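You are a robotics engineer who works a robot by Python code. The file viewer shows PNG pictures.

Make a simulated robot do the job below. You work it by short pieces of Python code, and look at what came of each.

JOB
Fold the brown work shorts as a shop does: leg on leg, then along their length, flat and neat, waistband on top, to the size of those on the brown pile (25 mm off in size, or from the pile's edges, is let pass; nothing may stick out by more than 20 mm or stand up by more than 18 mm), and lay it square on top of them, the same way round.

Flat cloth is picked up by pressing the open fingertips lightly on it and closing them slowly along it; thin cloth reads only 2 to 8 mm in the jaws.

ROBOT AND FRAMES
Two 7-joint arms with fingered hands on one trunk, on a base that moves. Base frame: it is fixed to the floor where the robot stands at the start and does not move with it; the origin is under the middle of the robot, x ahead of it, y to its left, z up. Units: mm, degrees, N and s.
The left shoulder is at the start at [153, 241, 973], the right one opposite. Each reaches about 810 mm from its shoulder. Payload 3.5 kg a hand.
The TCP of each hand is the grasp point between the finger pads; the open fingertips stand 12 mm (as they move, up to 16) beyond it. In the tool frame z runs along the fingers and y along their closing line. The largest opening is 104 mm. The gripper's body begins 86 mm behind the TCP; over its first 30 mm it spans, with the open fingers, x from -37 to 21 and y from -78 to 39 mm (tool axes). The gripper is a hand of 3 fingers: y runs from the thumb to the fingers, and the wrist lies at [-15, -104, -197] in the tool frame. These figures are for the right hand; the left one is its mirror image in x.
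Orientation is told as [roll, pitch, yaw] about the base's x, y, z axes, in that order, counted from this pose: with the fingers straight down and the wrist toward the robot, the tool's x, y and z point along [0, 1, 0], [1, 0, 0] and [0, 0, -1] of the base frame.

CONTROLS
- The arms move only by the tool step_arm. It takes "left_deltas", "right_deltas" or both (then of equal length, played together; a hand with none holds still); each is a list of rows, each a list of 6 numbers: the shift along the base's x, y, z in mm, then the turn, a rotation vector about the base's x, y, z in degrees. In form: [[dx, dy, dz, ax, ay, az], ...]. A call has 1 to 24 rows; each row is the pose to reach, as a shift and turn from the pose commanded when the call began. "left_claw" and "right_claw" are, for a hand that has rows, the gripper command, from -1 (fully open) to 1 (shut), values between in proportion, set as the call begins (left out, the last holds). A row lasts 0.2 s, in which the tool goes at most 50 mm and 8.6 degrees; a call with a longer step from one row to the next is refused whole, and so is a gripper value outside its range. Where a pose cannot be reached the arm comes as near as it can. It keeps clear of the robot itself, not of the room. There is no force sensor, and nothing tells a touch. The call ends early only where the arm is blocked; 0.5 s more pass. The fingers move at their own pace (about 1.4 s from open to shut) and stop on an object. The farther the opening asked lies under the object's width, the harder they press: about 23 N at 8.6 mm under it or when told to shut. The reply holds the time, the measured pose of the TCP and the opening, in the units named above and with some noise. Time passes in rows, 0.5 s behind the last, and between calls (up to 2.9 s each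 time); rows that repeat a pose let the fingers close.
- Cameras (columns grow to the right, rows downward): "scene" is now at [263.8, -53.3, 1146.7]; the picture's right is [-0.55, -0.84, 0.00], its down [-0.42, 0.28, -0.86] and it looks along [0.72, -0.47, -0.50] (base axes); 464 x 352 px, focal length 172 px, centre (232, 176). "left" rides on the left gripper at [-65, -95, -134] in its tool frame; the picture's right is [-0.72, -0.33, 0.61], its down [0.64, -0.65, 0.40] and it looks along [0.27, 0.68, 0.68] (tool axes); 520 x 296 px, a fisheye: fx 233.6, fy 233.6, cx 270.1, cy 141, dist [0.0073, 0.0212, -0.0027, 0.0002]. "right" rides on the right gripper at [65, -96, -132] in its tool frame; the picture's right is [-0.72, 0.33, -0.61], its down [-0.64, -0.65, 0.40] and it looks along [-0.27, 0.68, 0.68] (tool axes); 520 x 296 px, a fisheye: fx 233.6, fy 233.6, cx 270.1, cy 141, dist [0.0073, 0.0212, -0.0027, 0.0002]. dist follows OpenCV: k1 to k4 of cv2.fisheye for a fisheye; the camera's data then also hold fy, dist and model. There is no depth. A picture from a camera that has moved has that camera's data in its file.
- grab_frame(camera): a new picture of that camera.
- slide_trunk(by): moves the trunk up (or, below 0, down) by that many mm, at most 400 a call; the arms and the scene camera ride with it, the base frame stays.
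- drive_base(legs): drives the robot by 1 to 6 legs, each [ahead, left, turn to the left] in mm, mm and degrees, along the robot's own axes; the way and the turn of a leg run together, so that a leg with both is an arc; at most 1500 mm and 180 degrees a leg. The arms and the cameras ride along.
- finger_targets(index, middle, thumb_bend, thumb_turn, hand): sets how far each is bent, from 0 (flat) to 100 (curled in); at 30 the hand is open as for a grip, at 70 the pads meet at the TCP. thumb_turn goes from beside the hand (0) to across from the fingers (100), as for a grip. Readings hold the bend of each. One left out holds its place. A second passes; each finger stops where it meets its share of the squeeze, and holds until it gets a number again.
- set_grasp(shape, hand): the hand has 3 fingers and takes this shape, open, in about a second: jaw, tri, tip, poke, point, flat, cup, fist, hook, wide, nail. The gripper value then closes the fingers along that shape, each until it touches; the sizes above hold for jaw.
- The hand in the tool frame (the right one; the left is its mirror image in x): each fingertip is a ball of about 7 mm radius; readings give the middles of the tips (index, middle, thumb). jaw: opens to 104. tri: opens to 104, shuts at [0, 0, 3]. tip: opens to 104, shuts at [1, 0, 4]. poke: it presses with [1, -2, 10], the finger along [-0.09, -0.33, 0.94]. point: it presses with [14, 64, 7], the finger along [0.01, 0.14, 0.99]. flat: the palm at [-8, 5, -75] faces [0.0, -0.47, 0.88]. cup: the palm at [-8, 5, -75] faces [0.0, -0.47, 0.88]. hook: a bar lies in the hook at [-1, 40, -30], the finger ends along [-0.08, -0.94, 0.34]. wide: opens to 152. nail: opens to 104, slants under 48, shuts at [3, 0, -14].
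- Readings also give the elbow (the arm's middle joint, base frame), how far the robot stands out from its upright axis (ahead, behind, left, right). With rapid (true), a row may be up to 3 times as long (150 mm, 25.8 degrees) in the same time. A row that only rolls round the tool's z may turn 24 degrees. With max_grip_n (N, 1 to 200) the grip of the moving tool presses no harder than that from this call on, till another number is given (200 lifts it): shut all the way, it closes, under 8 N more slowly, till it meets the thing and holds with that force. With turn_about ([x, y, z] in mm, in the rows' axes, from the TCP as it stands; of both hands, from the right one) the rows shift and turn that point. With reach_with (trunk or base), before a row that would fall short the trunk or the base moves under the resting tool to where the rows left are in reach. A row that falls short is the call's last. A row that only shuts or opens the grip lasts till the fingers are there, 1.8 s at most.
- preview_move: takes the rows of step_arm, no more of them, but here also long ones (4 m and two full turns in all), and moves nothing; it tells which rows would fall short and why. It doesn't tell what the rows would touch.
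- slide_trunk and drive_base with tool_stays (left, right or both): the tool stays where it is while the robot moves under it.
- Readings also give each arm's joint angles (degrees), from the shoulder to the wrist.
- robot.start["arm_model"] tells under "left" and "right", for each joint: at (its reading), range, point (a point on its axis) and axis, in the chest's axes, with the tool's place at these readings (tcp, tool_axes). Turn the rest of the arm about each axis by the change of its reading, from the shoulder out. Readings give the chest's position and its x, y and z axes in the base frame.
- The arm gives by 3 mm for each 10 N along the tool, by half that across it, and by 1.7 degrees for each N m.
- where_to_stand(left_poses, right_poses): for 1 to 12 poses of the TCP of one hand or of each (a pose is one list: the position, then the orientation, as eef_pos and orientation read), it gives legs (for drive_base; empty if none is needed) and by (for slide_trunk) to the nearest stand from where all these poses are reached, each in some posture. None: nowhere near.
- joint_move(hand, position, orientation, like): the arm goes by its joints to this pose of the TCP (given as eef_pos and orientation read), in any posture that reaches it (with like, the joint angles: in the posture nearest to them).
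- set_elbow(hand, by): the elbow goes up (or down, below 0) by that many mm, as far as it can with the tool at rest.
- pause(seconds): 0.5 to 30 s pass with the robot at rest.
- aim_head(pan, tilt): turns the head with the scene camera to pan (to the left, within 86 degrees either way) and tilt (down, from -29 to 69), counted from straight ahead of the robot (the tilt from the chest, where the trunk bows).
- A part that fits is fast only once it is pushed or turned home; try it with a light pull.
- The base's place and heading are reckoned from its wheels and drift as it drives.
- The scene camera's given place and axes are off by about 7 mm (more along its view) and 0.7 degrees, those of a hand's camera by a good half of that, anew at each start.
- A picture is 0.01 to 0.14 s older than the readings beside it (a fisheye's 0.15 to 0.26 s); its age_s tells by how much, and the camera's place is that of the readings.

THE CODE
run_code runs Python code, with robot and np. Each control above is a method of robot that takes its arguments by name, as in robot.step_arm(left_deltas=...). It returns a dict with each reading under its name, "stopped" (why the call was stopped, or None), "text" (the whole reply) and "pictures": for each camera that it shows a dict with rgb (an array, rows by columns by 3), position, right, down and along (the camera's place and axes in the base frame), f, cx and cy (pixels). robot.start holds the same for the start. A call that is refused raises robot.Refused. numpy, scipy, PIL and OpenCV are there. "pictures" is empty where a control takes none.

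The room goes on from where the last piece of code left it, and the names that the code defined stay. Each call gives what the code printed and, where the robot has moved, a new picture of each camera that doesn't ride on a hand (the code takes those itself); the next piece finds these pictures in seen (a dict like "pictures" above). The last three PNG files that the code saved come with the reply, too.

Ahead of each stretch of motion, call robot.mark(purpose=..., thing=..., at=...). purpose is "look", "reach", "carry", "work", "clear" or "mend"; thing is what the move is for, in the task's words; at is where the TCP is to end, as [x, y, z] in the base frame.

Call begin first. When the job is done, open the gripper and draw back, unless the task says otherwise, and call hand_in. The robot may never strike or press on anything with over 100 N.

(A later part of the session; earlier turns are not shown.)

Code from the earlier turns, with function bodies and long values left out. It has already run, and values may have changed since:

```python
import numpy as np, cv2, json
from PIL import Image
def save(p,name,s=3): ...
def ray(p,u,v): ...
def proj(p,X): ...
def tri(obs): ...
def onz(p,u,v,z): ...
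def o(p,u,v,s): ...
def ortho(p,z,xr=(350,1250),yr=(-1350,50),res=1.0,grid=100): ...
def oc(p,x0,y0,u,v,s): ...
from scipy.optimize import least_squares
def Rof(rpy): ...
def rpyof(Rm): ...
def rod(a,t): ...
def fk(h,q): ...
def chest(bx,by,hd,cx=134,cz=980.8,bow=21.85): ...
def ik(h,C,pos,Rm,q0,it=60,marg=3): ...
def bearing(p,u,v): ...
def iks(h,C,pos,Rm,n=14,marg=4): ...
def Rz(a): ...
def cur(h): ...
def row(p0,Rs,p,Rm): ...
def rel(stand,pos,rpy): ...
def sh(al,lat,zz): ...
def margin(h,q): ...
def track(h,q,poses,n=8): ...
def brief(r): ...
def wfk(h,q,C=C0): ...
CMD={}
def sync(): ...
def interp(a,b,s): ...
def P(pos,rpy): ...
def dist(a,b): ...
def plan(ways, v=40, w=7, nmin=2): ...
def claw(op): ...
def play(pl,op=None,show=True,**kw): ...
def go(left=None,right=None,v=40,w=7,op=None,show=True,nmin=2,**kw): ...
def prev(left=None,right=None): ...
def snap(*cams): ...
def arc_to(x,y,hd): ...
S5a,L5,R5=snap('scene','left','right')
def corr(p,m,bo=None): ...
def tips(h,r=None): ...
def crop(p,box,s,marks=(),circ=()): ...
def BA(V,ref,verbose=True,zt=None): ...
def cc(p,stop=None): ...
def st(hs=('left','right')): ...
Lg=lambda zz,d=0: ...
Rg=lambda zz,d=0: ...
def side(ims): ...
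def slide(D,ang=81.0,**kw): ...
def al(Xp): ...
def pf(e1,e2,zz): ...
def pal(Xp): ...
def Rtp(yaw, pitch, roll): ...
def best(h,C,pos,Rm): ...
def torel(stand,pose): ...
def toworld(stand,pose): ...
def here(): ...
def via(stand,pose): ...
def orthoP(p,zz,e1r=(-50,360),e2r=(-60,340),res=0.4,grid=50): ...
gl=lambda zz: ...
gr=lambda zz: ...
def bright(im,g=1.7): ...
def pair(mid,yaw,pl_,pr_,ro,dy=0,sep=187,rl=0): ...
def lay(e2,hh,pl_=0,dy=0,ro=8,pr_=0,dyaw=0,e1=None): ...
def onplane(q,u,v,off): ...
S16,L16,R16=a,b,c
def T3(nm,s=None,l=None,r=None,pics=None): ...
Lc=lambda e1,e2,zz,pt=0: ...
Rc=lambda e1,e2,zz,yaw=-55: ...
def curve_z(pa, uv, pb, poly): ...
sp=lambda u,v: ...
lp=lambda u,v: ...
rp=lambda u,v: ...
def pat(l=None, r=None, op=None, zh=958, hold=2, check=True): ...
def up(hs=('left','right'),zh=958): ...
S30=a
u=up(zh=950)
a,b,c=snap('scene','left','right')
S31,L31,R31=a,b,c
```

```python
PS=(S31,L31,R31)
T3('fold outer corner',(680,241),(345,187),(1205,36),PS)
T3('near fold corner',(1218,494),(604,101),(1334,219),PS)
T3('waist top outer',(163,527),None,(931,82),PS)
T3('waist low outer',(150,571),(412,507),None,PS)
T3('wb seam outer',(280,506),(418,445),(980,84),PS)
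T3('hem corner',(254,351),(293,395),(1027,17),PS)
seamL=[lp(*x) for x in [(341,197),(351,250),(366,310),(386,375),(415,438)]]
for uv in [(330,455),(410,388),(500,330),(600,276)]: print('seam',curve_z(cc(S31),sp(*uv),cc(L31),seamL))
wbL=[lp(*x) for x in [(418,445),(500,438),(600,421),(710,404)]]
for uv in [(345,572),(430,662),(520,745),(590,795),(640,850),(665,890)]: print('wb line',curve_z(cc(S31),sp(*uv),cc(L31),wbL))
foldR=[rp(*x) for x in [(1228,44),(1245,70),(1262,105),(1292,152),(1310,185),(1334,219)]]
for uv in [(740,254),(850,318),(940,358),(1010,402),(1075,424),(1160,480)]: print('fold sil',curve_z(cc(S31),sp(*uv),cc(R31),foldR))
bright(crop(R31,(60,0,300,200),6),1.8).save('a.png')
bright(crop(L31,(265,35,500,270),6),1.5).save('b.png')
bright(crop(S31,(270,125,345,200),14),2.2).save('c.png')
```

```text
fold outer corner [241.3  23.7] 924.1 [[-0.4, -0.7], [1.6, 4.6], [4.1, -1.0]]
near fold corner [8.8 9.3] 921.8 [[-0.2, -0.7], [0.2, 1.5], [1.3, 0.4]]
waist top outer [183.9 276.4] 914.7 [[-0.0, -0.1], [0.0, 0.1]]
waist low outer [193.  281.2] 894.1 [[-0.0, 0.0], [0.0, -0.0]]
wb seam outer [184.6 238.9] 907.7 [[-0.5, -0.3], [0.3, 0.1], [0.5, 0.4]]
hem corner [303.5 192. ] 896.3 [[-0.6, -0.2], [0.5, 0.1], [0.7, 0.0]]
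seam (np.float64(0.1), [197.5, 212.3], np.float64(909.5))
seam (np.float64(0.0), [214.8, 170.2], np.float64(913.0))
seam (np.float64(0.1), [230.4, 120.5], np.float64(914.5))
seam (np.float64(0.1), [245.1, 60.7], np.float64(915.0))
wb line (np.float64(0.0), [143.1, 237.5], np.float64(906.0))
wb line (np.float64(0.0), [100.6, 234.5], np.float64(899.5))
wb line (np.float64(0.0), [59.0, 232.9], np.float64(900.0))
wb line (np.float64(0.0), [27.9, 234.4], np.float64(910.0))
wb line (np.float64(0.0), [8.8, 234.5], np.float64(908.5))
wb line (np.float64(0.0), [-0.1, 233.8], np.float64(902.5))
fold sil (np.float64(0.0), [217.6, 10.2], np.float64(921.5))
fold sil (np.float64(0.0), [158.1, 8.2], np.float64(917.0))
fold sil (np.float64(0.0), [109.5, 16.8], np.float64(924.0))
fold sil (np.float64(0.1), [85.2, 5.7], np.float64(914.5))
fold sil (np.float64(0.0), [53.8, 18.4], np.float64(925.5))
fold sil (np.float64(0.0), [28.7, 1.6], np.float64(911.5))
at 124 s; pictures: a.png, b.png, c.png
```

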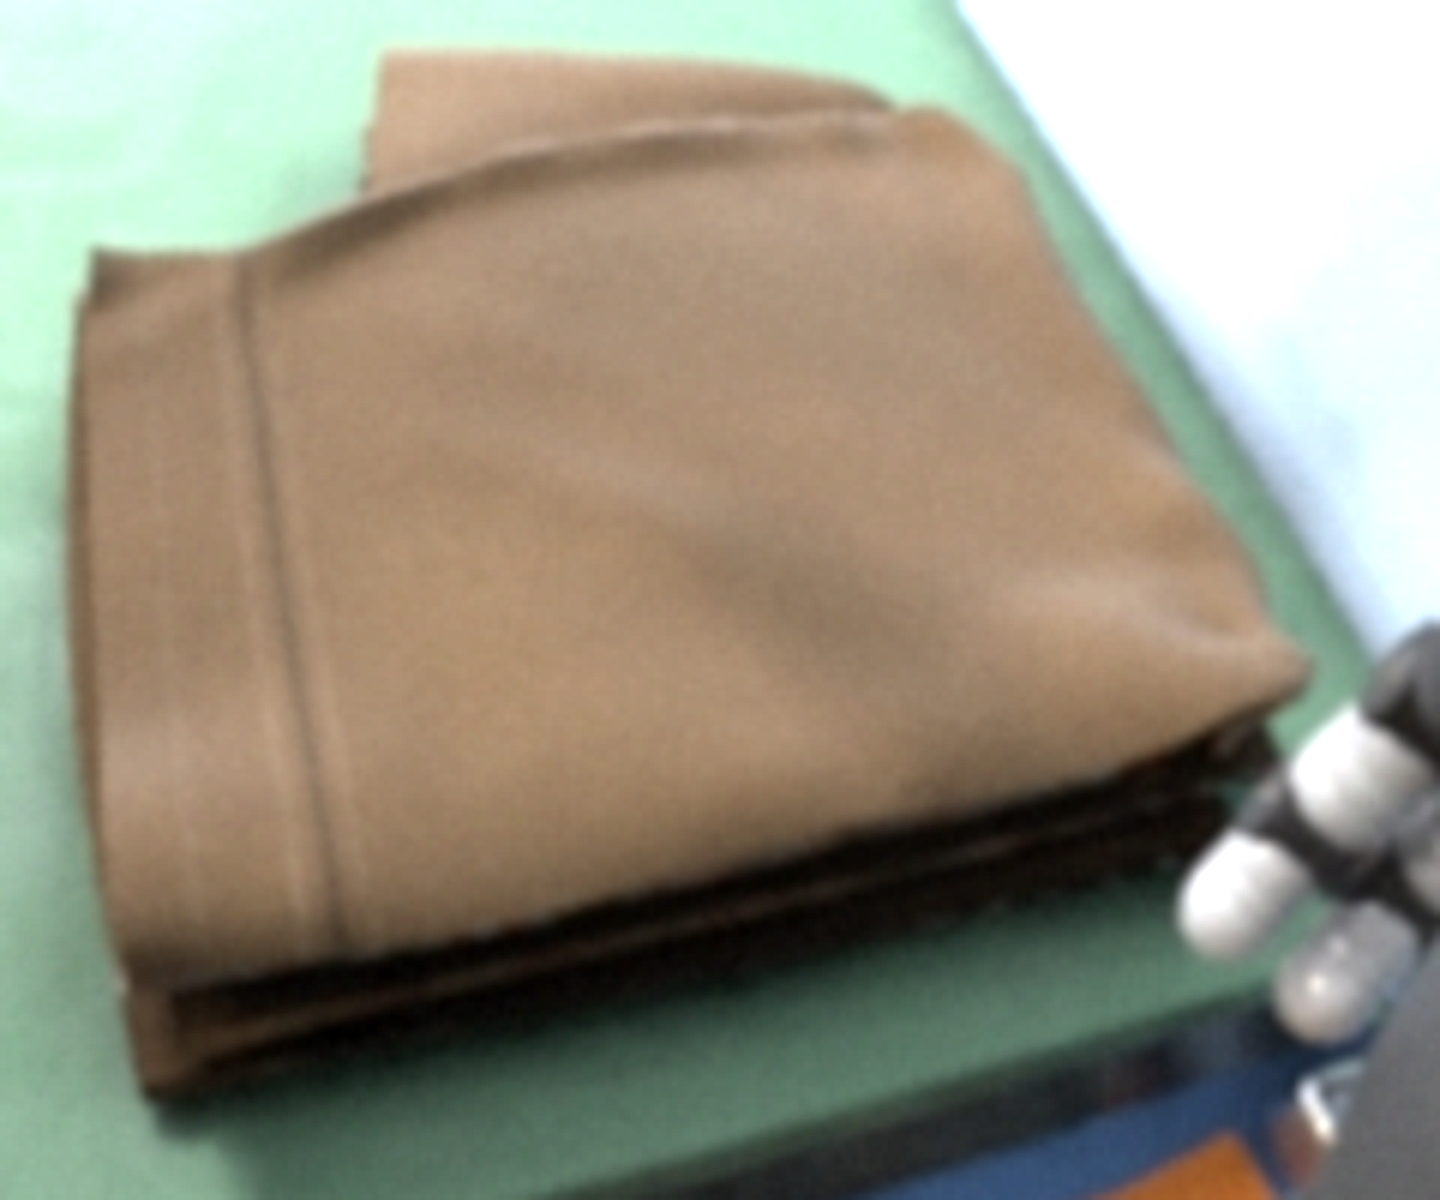

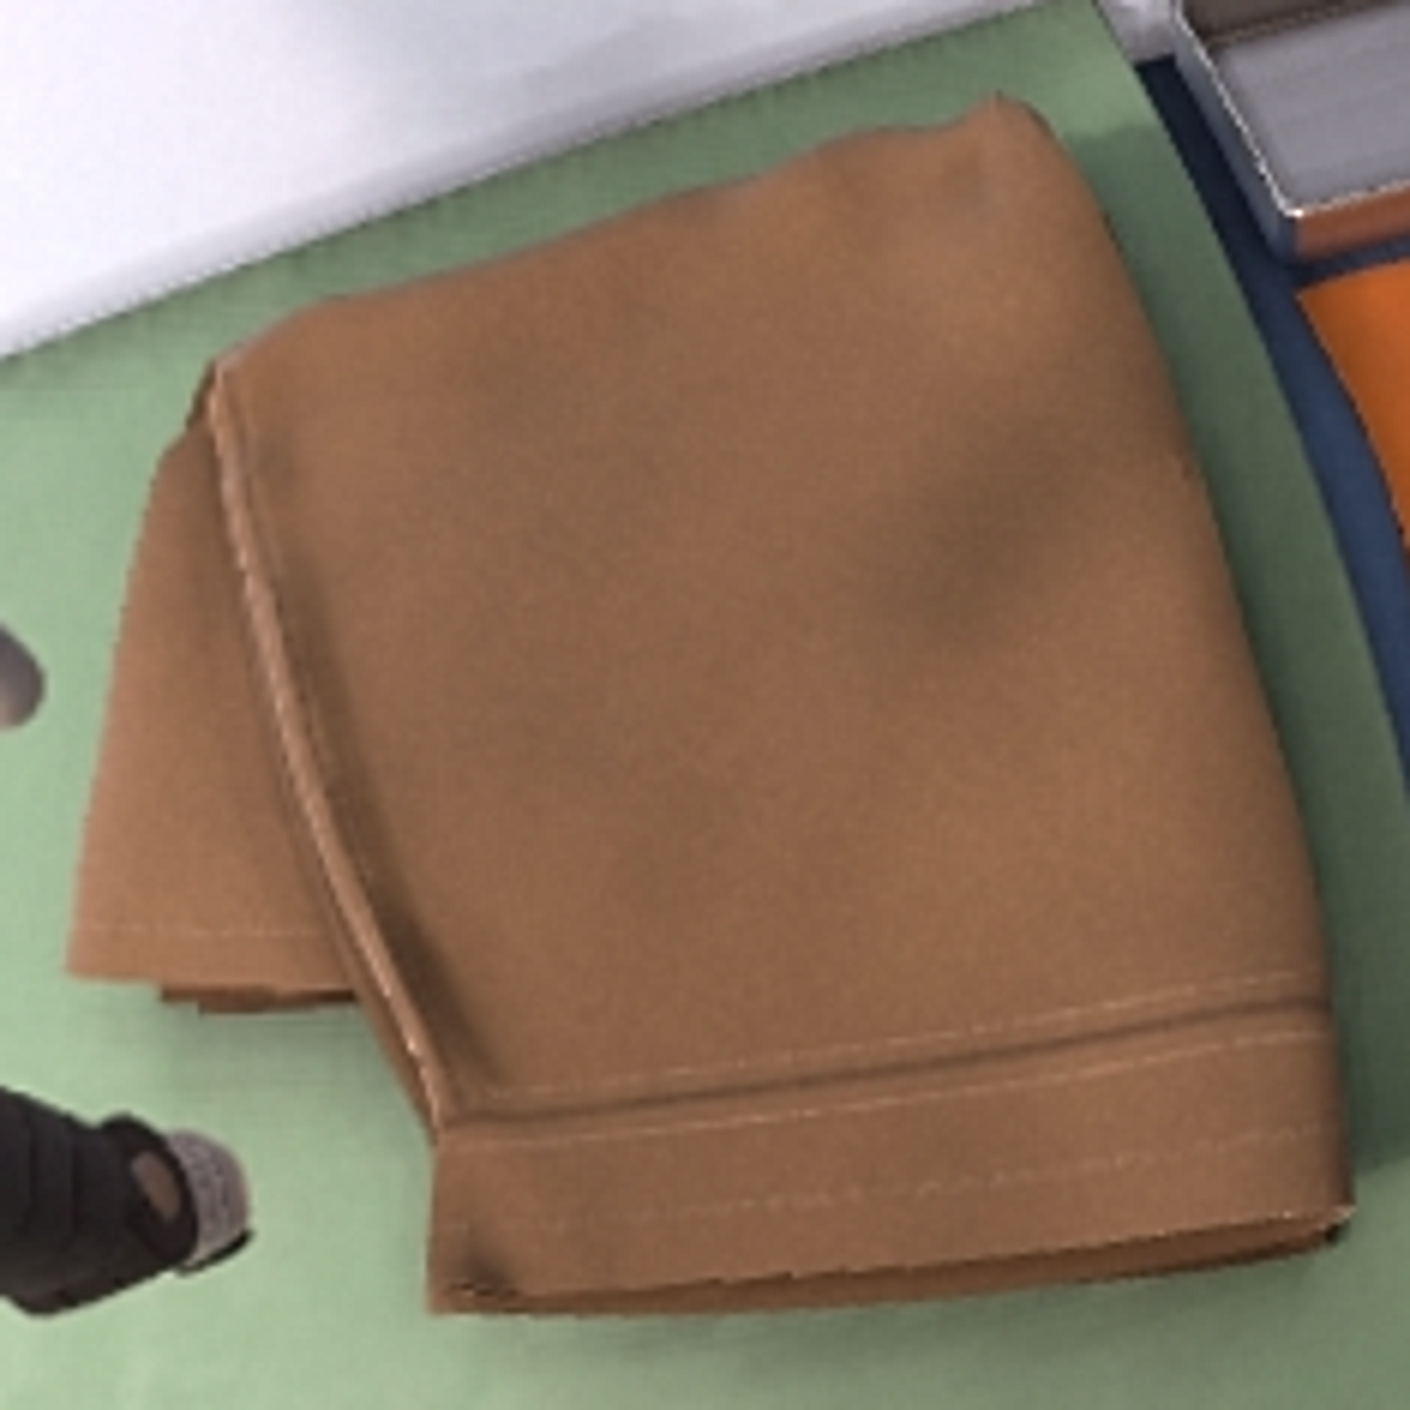

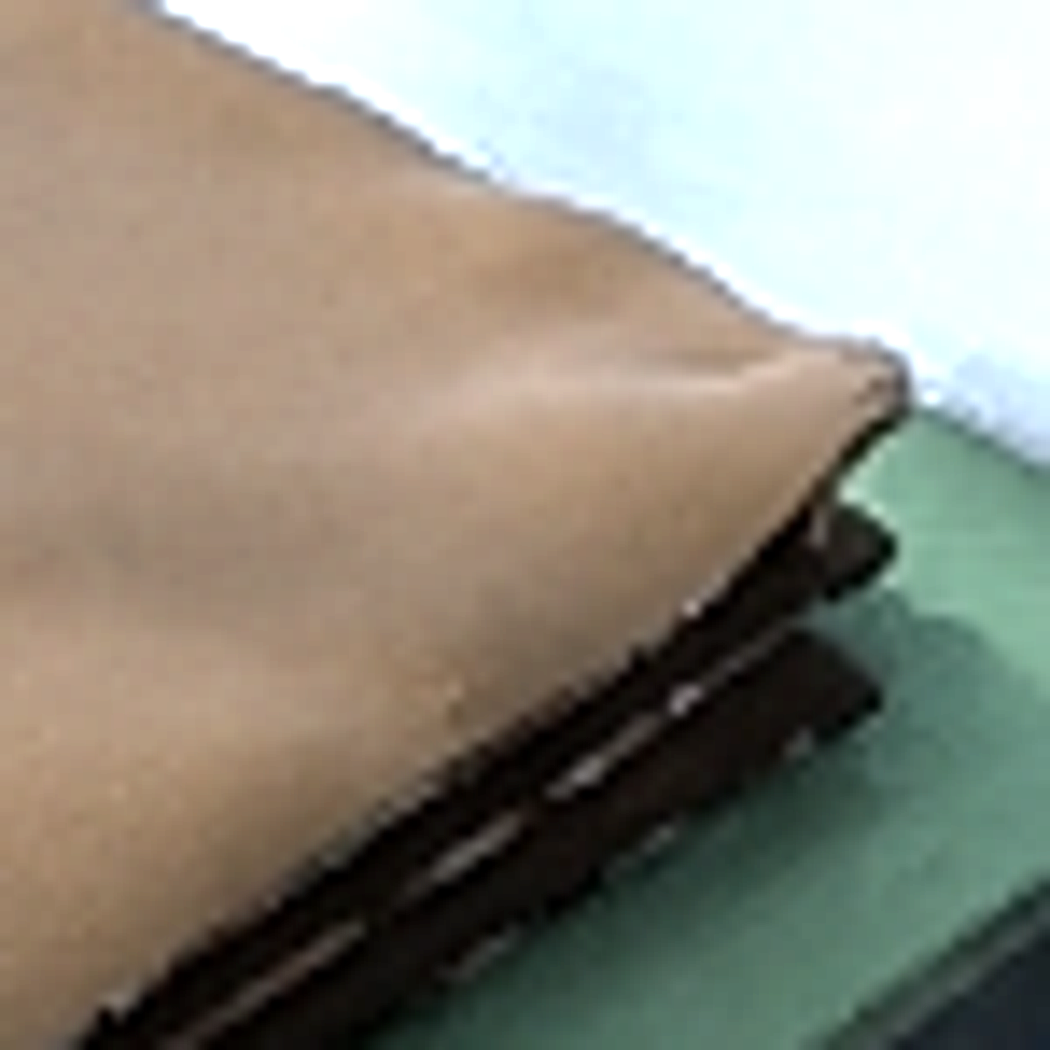

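```python
from scipy.ndimage import map_coordinates
def sil_points(p,zz,e1s,e2r=(35,-45)):
    out=[]
    for e1 in e1s:
        e2=np.arange(e2r[0],e2r[1],-0.25); uv=proj(p,np.array([pf(e1,x,zz) for x in e2]))
        ch=[map_coordinates(p['rgb'][...,k].astype(float),[uv[:,1],uv[:,0]],order=1) for k in range(3)]
        s=ch[0]-ch[1]; s0=np.median(s[:20]); i0=np.argmax(s<0); s1=s[i0:i0+30].min()
        y=.3*ch[0]+.59*ch[1]+.11*ch[2]; lo=max(i0-40,0); y0=y[lo]; y1=y[min(i0+25,len(y)-1)]
        if abs(y1-y0)>35: i=lo+np.argmax((y[lo:]-y0)/(y1-y0)>0.5)
        else: i=np.argmax(s<(s0+s1)/2)
        out.append(e2[i])
    return np.array(out)
def fold_profile(Sx,Lx):
    e1s=np.arange(0,290,5.)
    cs={}
    for nm,p in (('S',cc(Sx)),('L',cc(Lx))):
        C_=np.r_[pal(p['position']),p['position'][2]]; cs[nm]=(C_,sil_points(p,908,e1s))
    for e1 in range(15,250,20):
        def resid(x):
            out=[]
            for nm,(C_,sl) in cs.items():
                k=(C_[2]-908)/(C_[2]-(891+1.8*x[1])); ea=C_[0]+(e1-C_[0])*k
                d=np.array([np.interp(ea,e1s,sl)-C_[1],908-C_[2]]); d/=np.linalg.norm(d); nn=np.array([d[1],-d[0]])
                if nn[1]<0: nn=-nn
                out.append(nn@(C_[1:]-[x[0],891+x[1]])-x[1])
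            return out
        x=least_squares(resid,[10,12]).x; print(e1,'apex e2 %.0f top z %.0f'%(x[0]-x[1],891+2*x[1]),end=' | ')
    print()
fold_profile(S31,L31)
print('pile fold edge by head camera',sil_points(cc(S16),887,[30,100,170,230]),'by left camera (old frame)',sil_points(cc(L5),887,[30,100,170,230]))
side([orthoP(cc(p),908,e2r=(-50,120),res=0.4,grid=20) for p in (S31,L31,R31)]).save('a.png')
```

```text
15 apex e2 -2 top z 921 | 35 apex e2 -6 top z 914 | 55 apex e2 -8 top z 916 | 75 apex e2 -5 top z 916 | 95 apex e2 -8 top z 911 | 115 apex e2 -6 top z 915 | 135 apex e2 -6 top z 914 | 155 apex e2 -5 top z 914 | 175 apex e2 -6 top z 914 | 195 apex e2 -6 top z 918 | 215 apex e2 -9 top z 917 | 235 apex e2 -8 top z 915 | 
pile fold edge by head camera [-3.   -3.5  -3.25 -3.  ] by left camera (old frame) [0.5  0.   1.25 1.75]
at 124 s; pictures: a.png
```

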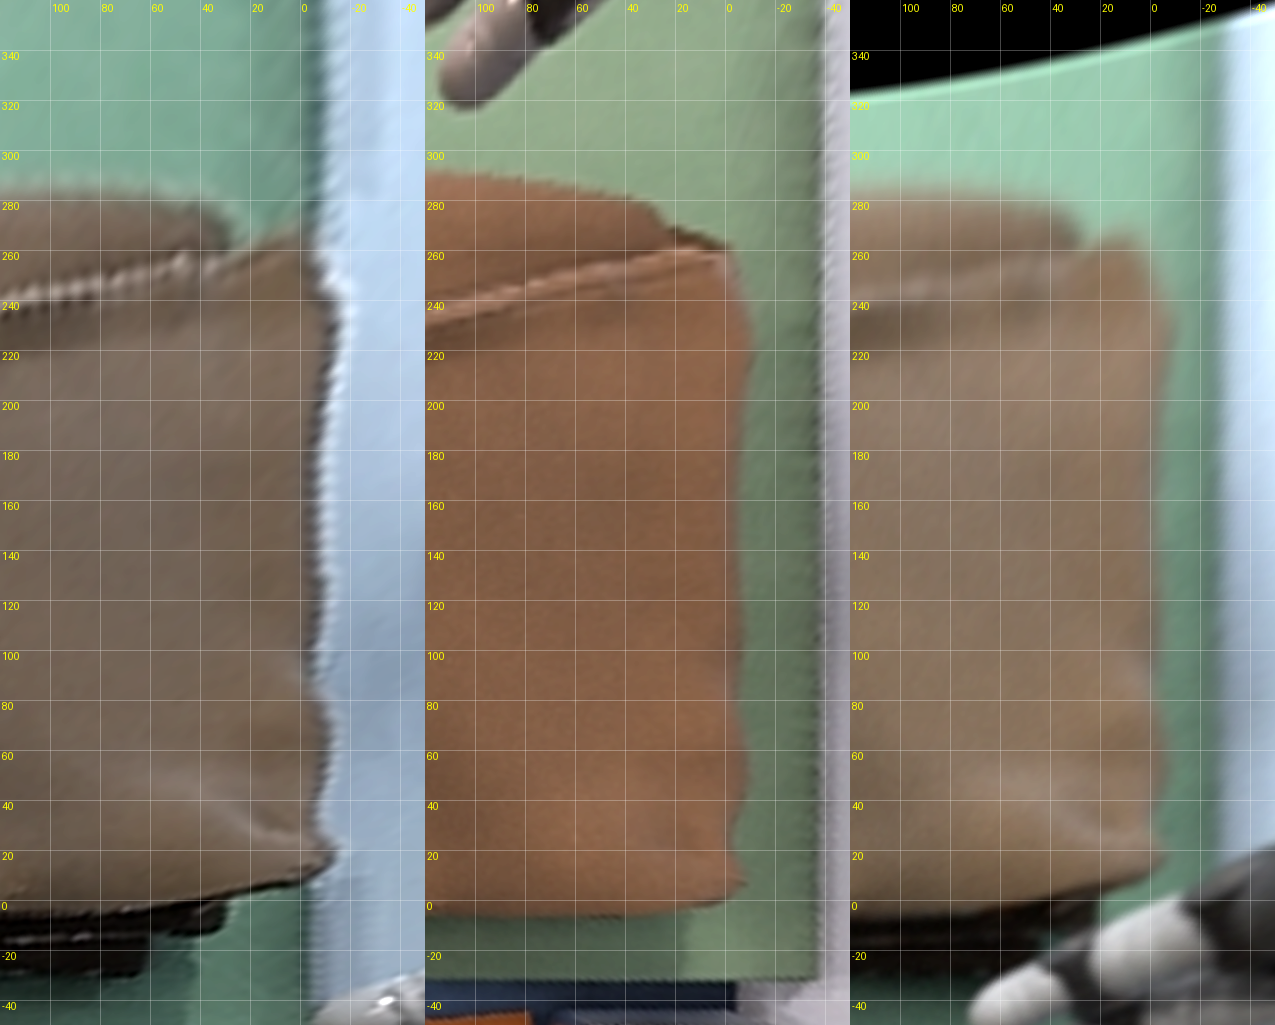

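```python
st()
import inspect
```

```text
left err [-0.3  0.7  0.1] [-0.1  0.2  0.2] pos [ 573.7 -825.  1075.1] op 66.4 bend [45.0, 45.0, 44.0, 99.0] tipz [1063.8 1064.3 1065.3] elb [681.0, -511.0, 1140.0]
right err [-0.4  0.6  0.4] [-0.1 -0.  -0.2] pos [ 290.6 -850.2 1000.4] op 44.5 bend [53.0, 53.0, 53.0, 100.0] tipz [990.7 987.3 990.1] elb [-44.1, -897.0, 1138.0]
at 124 s; pictures: none, as the robot has not moved
```

```python
S32,L32,R32=snap('scene','left','right')
bright(crop(S32,(160,80,320,220),7),1.3).save('/tmp/a.png')
side([bright(crop(L32,(130,0,520,296),2),1.3),bright(crop(R32,(0,0,520,296),2),1.3)]).save('/tmp/b.png')
side([orthoP(cc(S32),905,res=0.6),orthoP(cc(L32),905,res=0.6)]).save('/tmp/c.png')
fold_profile(S32,L32)
```

```text
15 apex e2 -2 top z 921 | 35 apex e2 -6 top z 914 | 55 apex e2 -8 top z 916 | 75 apex e2 -6 top z 914 | 95 apex e2 -8 top z 911 | 115 apex e2 -7 top z 915 | 135 apex e2 -5 top z 915 | 155 apex e2 -5 top z 914 | 175 apex e2 -6 top z 915 | 195 apex e2 -6 top z 918 | 215 apex e2 -9 top z 917 | 235 apex e2 -9 top z 915 |
at 124 s; pictures: a.png, b.png, c.png
```

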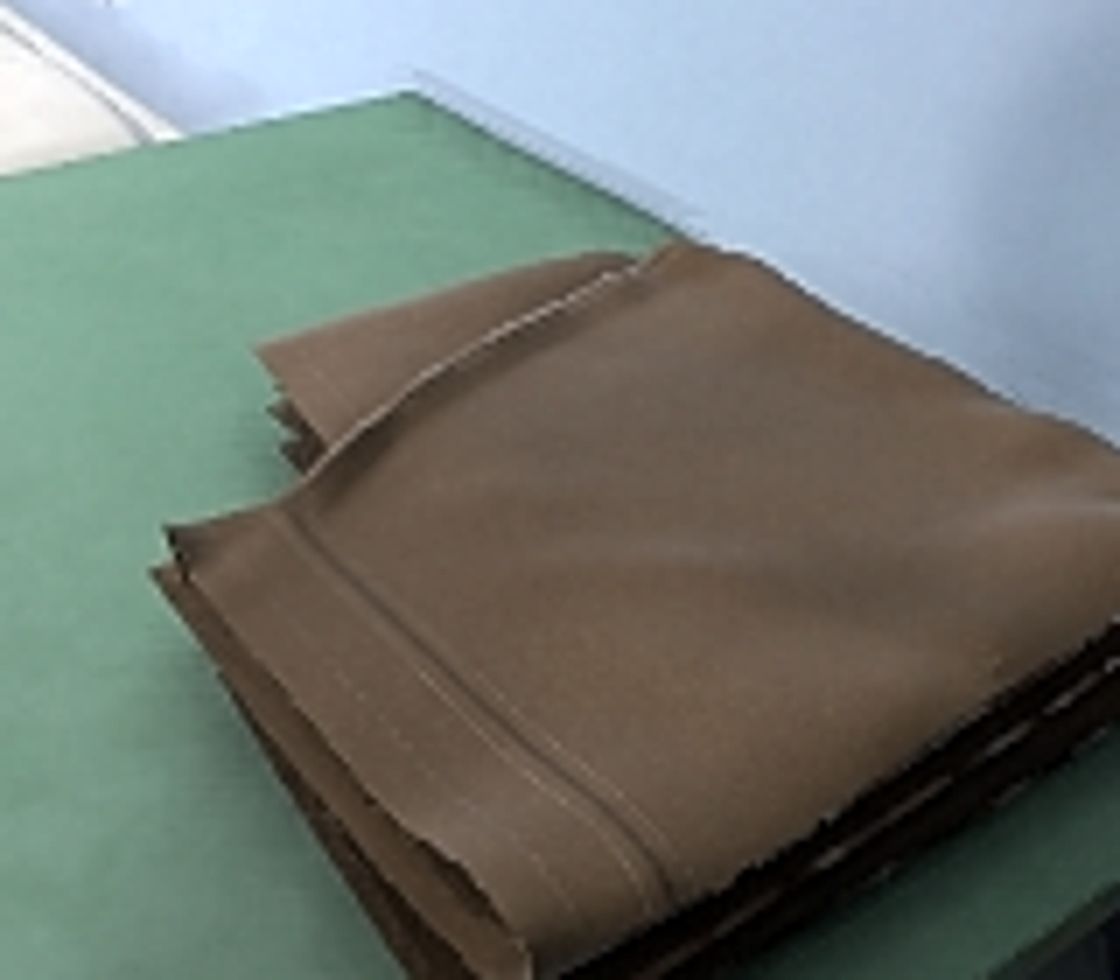

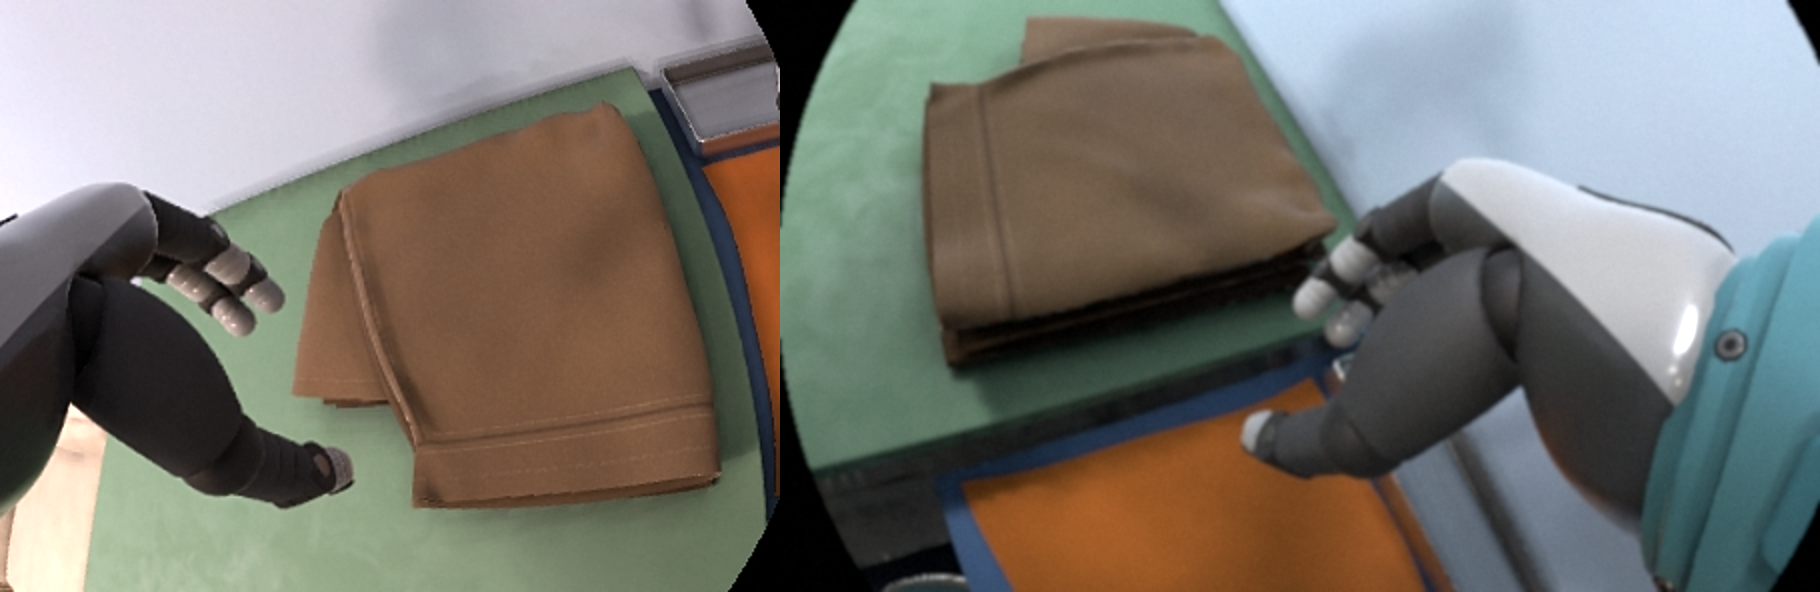

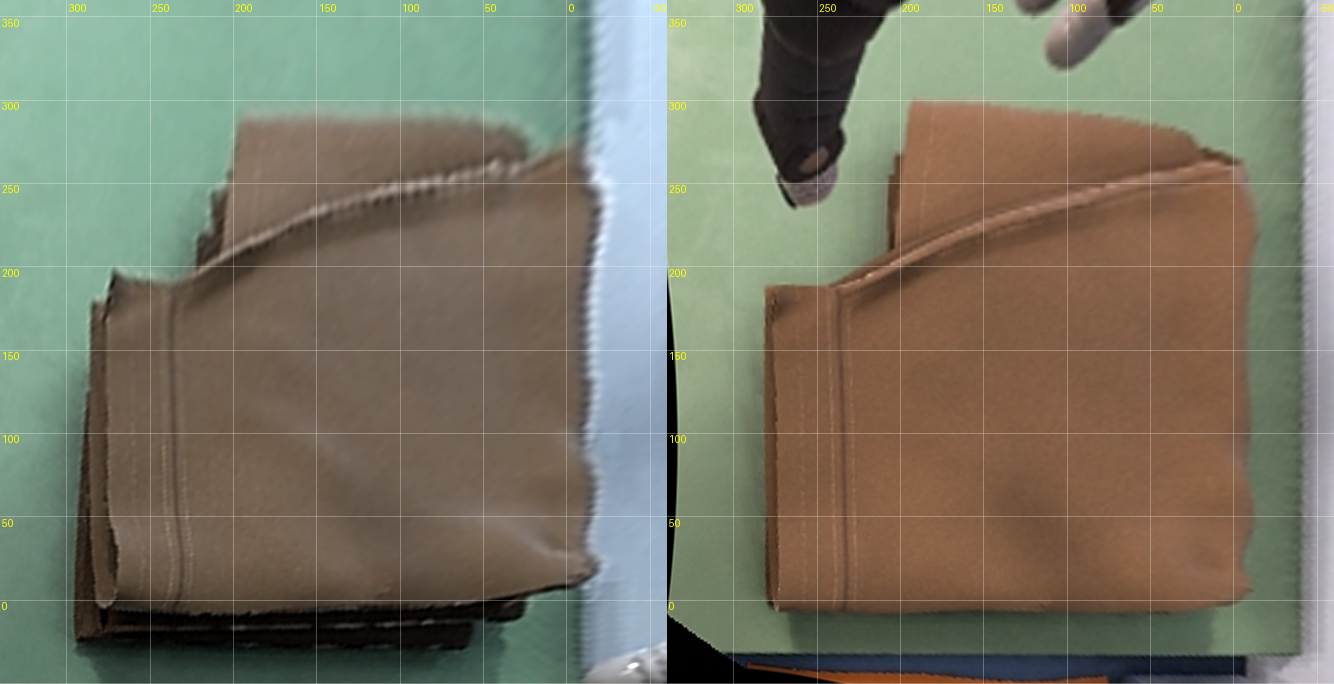

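```python
robot.mark(purpose="work",thing="brown work shorts: press the near tip of the fold flat",at=[float(x) for x in pf(14,13,905)])
ok=pat(r=(14,13,905,-55),op={'right':9},zh=962)
print(ok)
if ok:
    Sp,Lp=snap('scene','left')
    side([bright(crop(Sp,(240,100,380,220),6),1.3),bright(crop(Lp,(330,0,520,150),5),1.3)]).save('/tmp/a.png')
```

```text
right err [0.2 0.7 3.4] [-0.1 -0.2  0. ] pos [  375.1 -1007.4   908.4] op 7.8 bend [68.0, 66.0, 67.0, 100.0] tipz [897.3 897.3 898.3] elb [24.0, -935.0, 1076.0]
True
at 127 s; pictures: scene, a.png
```

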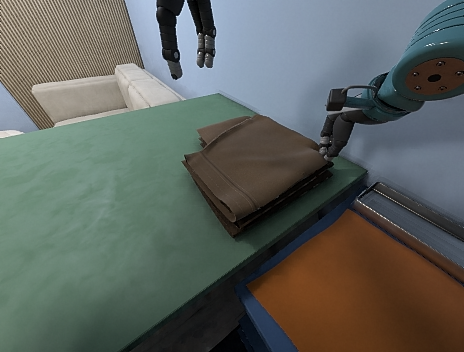

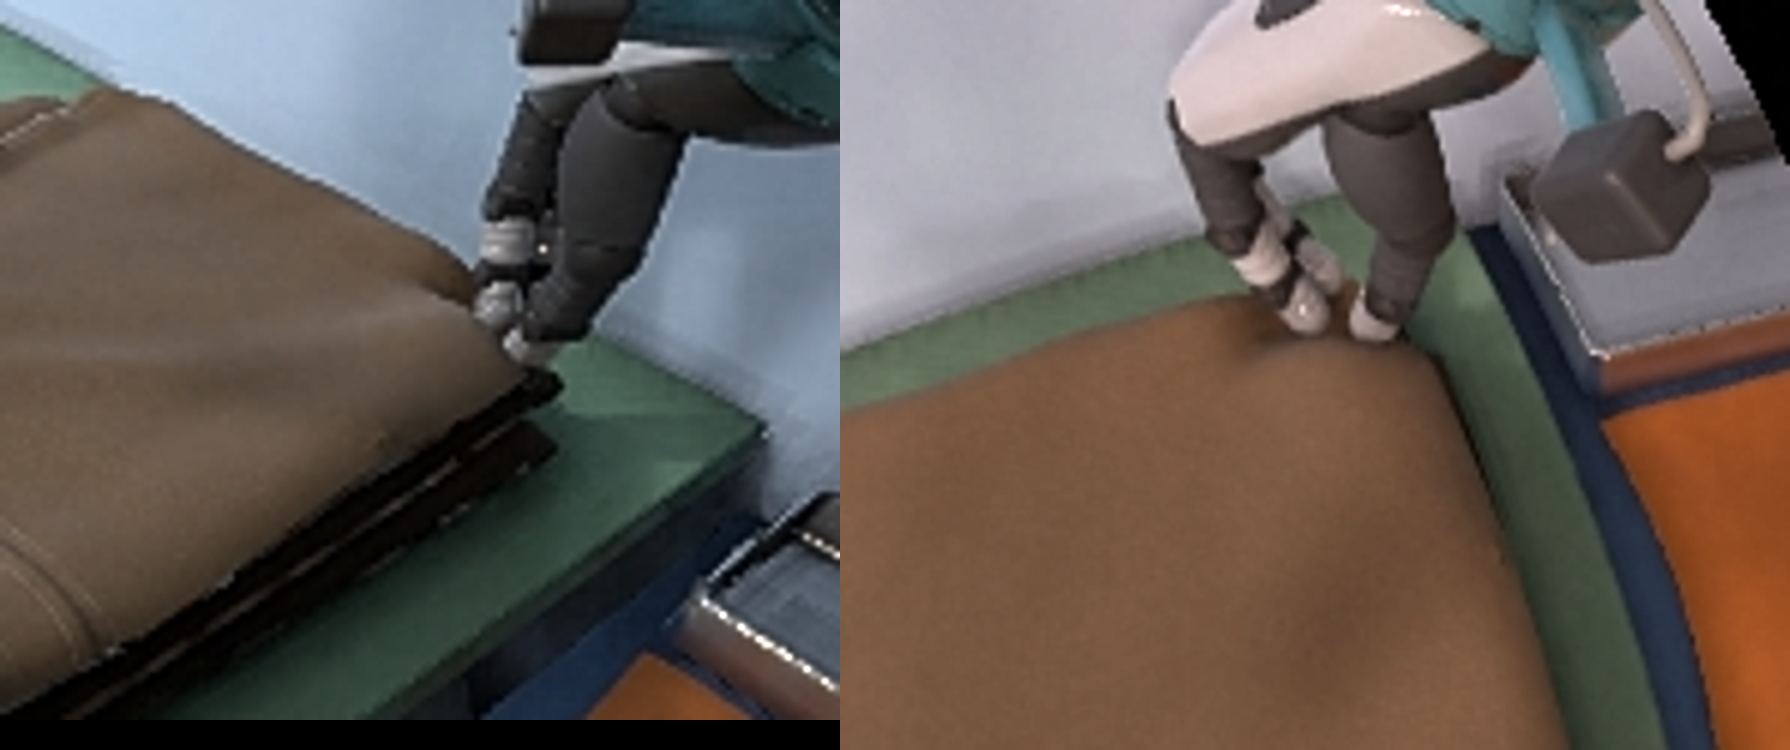

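```python
tg=P(pf(-100,150,1010),[10,0,-65])
robot.mark(purpose="clear",thing="brown work shorts",at=[float(x) for x in tg[0]])
u=up(('right',),zh=955)
go(right=u['right'],v=20,show=False)
go(right=[P(pf(-15,55,990),[3,0,-58]),tg],v=35,op={'right':104},show=False)
st()
S33,L33,R33=snap('scene','left','right')
bright(crop(S33,(170,90,350,250),6),1.3).save('/tmp/a.png')
side([bright(crop(L33,(130,0,520,296),2),1.3),bright(crop(R33,(0,0,520,296),2),1.3)]).save('/tmp/b.png')
side([orthoP(cc(S33),905,res=0.6),orthoP(cc(L33),905,res=0.6)]).save('/tmp/c.png')
fold_profile(S33,L33)
```

```text
left err [0.  0.7 0. ] [-0.1  0.2  0.2] pos [ 574. -825. 1075.] op 66.4 bend [45.0, 45.0, 44.0, 99.0] tipz [1063.7 1064.2 1065.2] elb [681.0, -510.0, 1141.0]
right err [-0.3  0.4  0.2] [-0.4  0.   0.1] pos [ 290.7 -850.4 1010.2] op 97.1 bend [30.0, 30.0, 35.0, 97.0] tipz [1001.   997.7 1001.8] elb [-43.0, -897.0, 1140.0]
15 apex e2 -1 top z 917 | 35 apex e2 -9 top z 908 | 55 apex e2 -5 top z 918 | 75 apex e2 -5 top z 915 | 95 apex e2 -6 top z 915 | 115 apex e2 -5 top z 917 | 135 apex e2 -6 top z 915 | 155 apex e2 -4 top z 916 | 175 apex e2 -5 top z 917 | 195 apex e2 -5 top z 919 | 215 apex e2 -9 top z 918 | 235 apex e2 -7 top z 916 |
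at 130 s; pictures: scene, a.png, b.png, c.png
```

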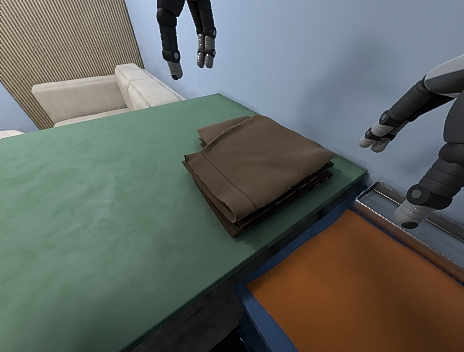

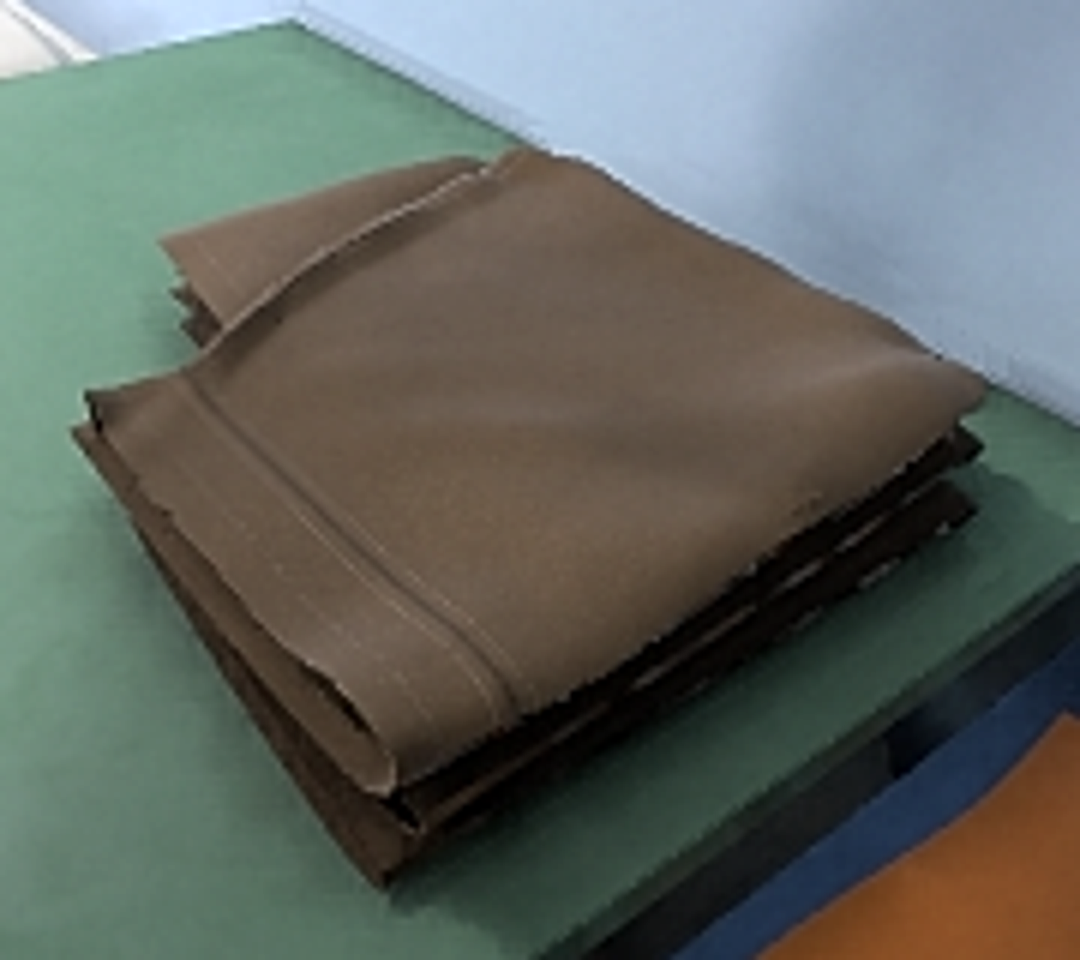

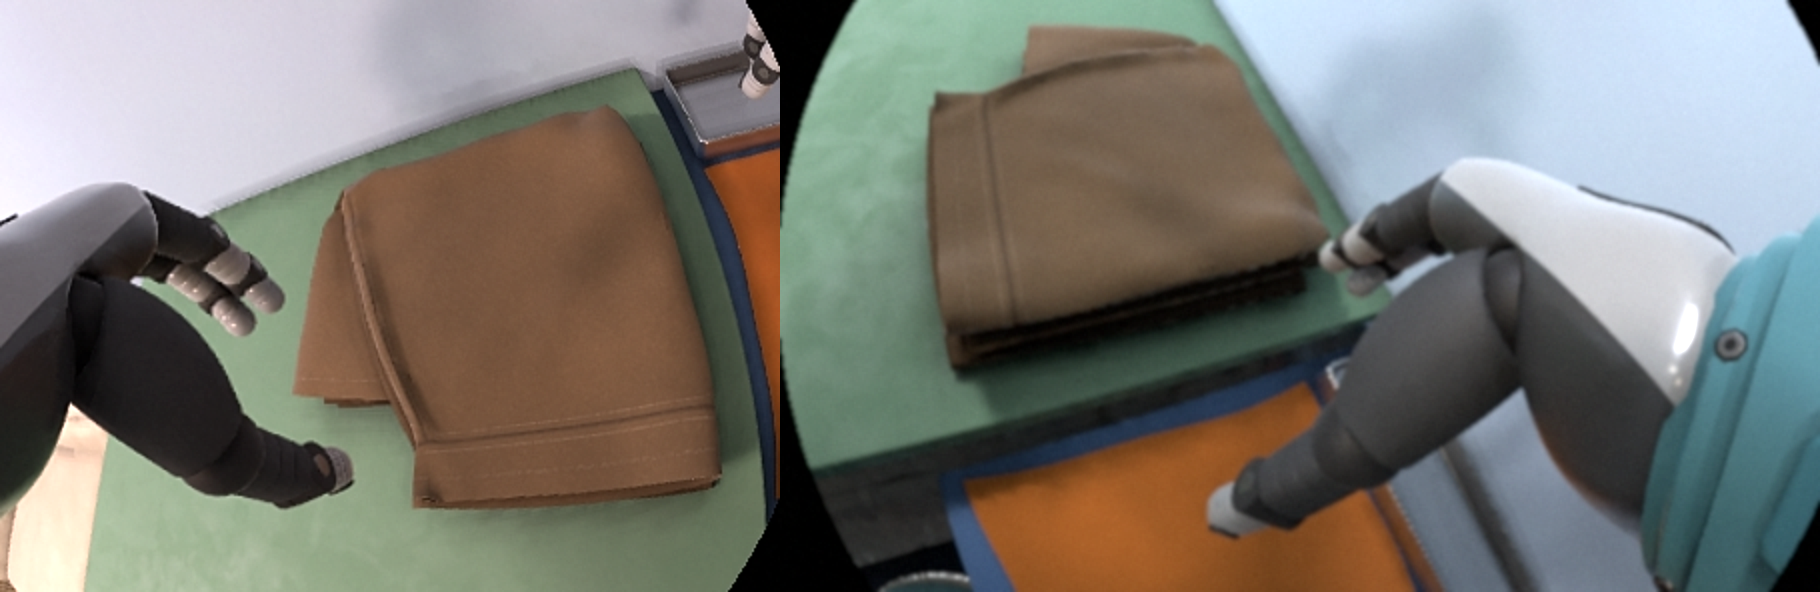

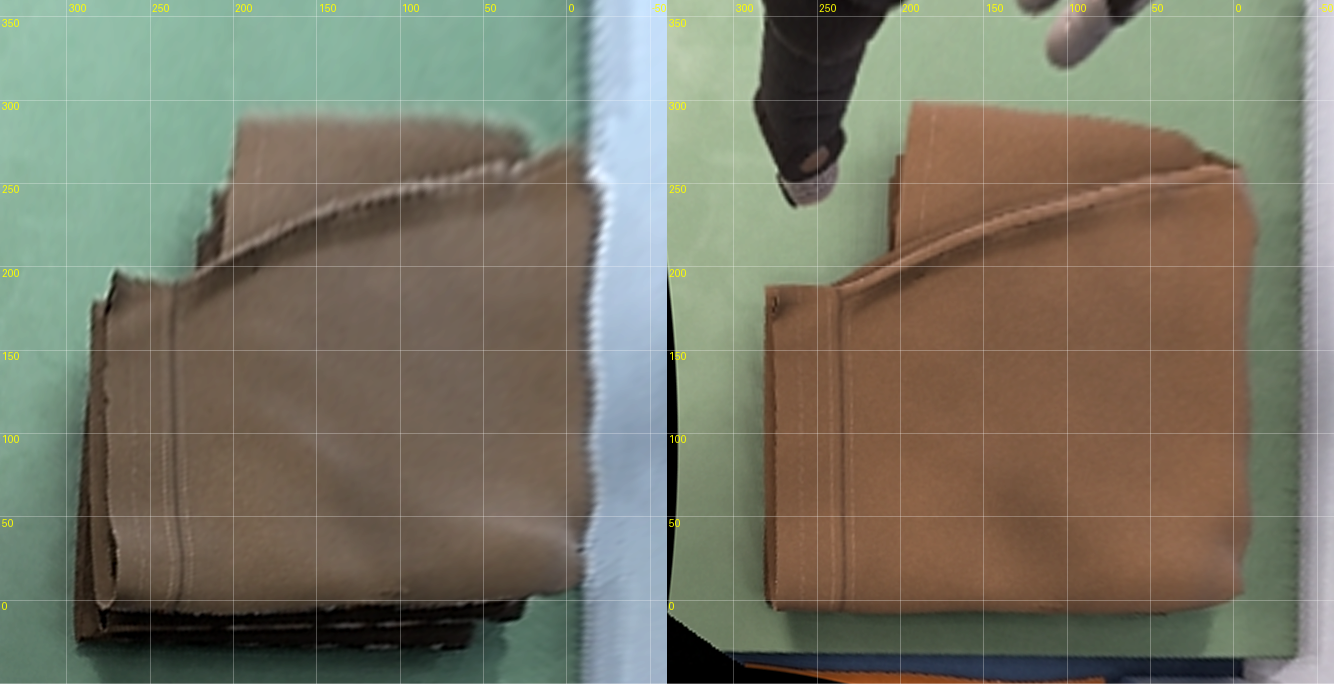

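```python
for nm,p in (('S',S33),('L',L33),('R',R33)):
    q=cc(p); print(nm,np.round(pal(q['position'])),round(q['position'][2]))
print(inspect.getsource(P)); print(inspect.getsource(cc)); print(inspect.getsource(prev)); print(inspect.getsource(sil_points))
print(CMD['left'][1])
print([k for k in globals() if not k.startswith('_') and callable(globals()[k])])
```

```text
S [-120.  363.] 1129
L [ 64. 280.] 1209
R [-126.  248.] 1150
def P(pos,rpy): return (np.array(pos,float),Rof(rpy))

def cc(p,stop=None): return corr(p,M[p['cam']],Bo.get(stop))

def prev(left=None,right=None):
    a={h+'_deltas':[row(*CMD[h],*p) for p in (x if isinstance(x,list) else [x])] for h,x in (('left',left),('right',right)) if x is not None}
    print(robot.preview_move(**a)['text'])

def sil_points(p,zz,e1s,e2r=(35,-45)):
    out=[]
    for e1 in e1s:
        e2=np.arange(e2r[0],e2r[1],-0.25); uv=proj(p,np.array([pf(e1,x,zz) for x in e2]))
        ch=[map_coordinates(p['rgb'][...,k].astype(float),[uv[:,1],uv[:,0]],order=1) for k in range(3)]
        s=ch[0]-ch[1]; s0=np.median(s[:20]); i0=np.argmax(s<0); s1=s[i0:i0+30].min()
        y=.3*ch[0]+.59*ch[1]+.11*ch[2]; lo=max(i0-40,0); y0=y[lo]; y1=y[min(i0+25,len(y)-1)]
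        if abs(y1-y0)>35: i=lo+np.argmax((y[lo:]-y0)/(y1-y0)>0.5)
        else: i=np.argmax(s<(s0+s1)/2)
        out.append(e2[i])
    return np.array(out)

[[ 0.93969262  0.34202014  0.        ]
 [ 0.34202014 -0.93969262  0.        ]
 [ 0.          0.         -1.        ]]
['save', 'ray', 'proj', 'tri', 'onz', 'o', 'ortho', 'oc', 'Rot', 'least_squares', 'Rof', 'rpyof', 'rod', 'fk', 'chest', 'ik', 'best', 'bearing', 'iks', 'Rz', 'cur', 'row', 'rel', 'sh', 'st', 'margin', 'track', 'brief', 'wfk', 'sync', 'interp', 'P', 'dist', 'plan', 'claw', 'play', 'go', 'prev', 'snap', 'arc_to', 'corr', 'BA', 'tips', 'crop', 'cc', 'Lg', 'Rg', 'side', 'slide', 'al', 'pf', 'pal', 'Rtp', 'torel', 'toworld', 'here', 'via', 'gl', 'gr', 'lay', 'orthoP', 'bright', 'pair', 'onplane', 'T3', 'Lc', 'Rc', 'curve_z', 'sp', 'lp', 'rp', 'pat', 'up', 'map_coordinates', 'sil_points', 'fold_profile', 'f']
at 130 s; pictures: none, as the robot has not moved
```

```python
def lcam(pose):
    p,R=pose; q=dict(L33)
    q['position']=p+R@np.array([-65,-95,-134.]); q['right']=R@np.array([-0.72,-0.33,0.61]); q['down']=R@np.array([0.64,-0.65,0.40]); q['along']=R@np.array([0.27,0.68,0.68])
    return q
for (e1,e2,z,rpy) in [(330,350,960,[0,-30,-75]),(330,350,960,[0,-40,-80]),(300,370,960,[0,-25,-70]),(350,330,950,[0,-35,-85]),(380,340,950,[0,-30,-80]),(280,400,970,[0,-20,-70]),(350,380,960,[0,-30,-60])]:
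    pose=P(pf(e1,e2,z),rpy); q=lcam(pose)
    print((e1,e2,z,rpy),np.round(pose[0]),'cam',np.round(pal(q['position'])),round(q['position'][2]),'elev %.1f'%np.degrees(np.arctan2(q['position'][2]-915,pal(q['position'])[1])),np.round(proj(q,np.array([pf(10,0,915),pf(250,0,915),pf(0,275,910),pf(190,275,910)]))).tolist())
    prev(left=pose)
Image.fromarray(L33['rgb']).save('/tmp/a.png')
```

```text
(330, 350, 960, [0, -30, -75]) [ 753. -742.  960.] cam [205. 454.] 1029 elev 14.0 [[483.0, -26.0], [380.0, 43.0], [625.0, -7.0], [459.0, 96.0]]
every row is in reach
left fingertips at the last pose, as now bent (base frame): [[756.0, -779.0, 976.0], [773.0, -774.0, 976.0], [744.0, -709.0, 937.0]]
(330, 350, 960, [0, -40, -80]) [ 753. -742.  960.] cam [211. 474.] 1002 elev 10.4 [[477.0, -3.0], [384.0, 71.0], [601.0, -20.0], [455.0, 98.0]]
every row is in reach
left fingertips at the last pose, as now bent (base frame): [[753.0, -775.0, 982.0], [769.0, -772.0, 982.0], [747.0, -713.0, 931.0]]
(300, 370, 960, [0, -25, -70]) [ 727. -717.  960.] cam [170. 457.] 1041 elev 15.4 [[479.0, -34.0], [372.0, 30.0], [611.0, 13.0], [430.0, 100.0]]
every row is in reach
left fingertips at the last pose, as now bent (base frame): [[735.0, -754.0, 973.0], [751.0, -748.0, 973.0], [715.0, -682.0, 940.0]]
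(350, 330, 950, [0, -35, -85]) [ 768. -766.  950.] cam [243. 460.] 1005 elev 11.1 [[462.0, -12.0], [369.0, 61.0], [594.0, -31.0], [463.0, 80.0]]
every row is in reach
left fingertips at the last pose, as now bent (base frame): [[765.0, -801.0, 969.0], [782.0, -799.0, 969.0], [765.0, -734.0, 924.0]]
(380, 340, 950, [0, -30, -80]) [ 800. -762.  950.] cam [264. 455.] 1019 elev 12.8 [[482.0, -36.0], [385.0, 33.0], [629.0, -40.0], [495.0, 58.0]]
every row is in reach
left fingertips at the last pose, as now bent (base frame): [[800.0, -799.0, 966.0], [817.0, -796.0, 966.0], [794.0, -728.0, 927.0]]
(280, 400, 970, [0, -20, -70]) [ 714. -683.  970.] cam [154. 481.] 1063 elev 17.2 [[461.0, -33.0], [358.0, 24.0], [570.0, 23.0], [407.0, 93.0]]
every row is in reach
left fingertips at the last pose, as now bent (base frame): [[722.0, -721.0, 980.0], [738.0, -715.0, 980.0], [701.0, -647.0, 953.0]]
(350, 380, 960, [0, -30, -60]) [ 778. -717.  960.] cam [202. 448.] 1029 elev 14.2 [[550.0, -56.0], [431.0, 10.0], [715.0, -4.0], [509.0, 81.0]]
every row is in reach
left fingertips at the last pose, as now bent (base frame): [[791.0, -751.0, 976.0], [806.0, -743.0, 976.0], [761.0, -687.0, 937.0]]
at 132 s; pictures: scene, a.png
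```

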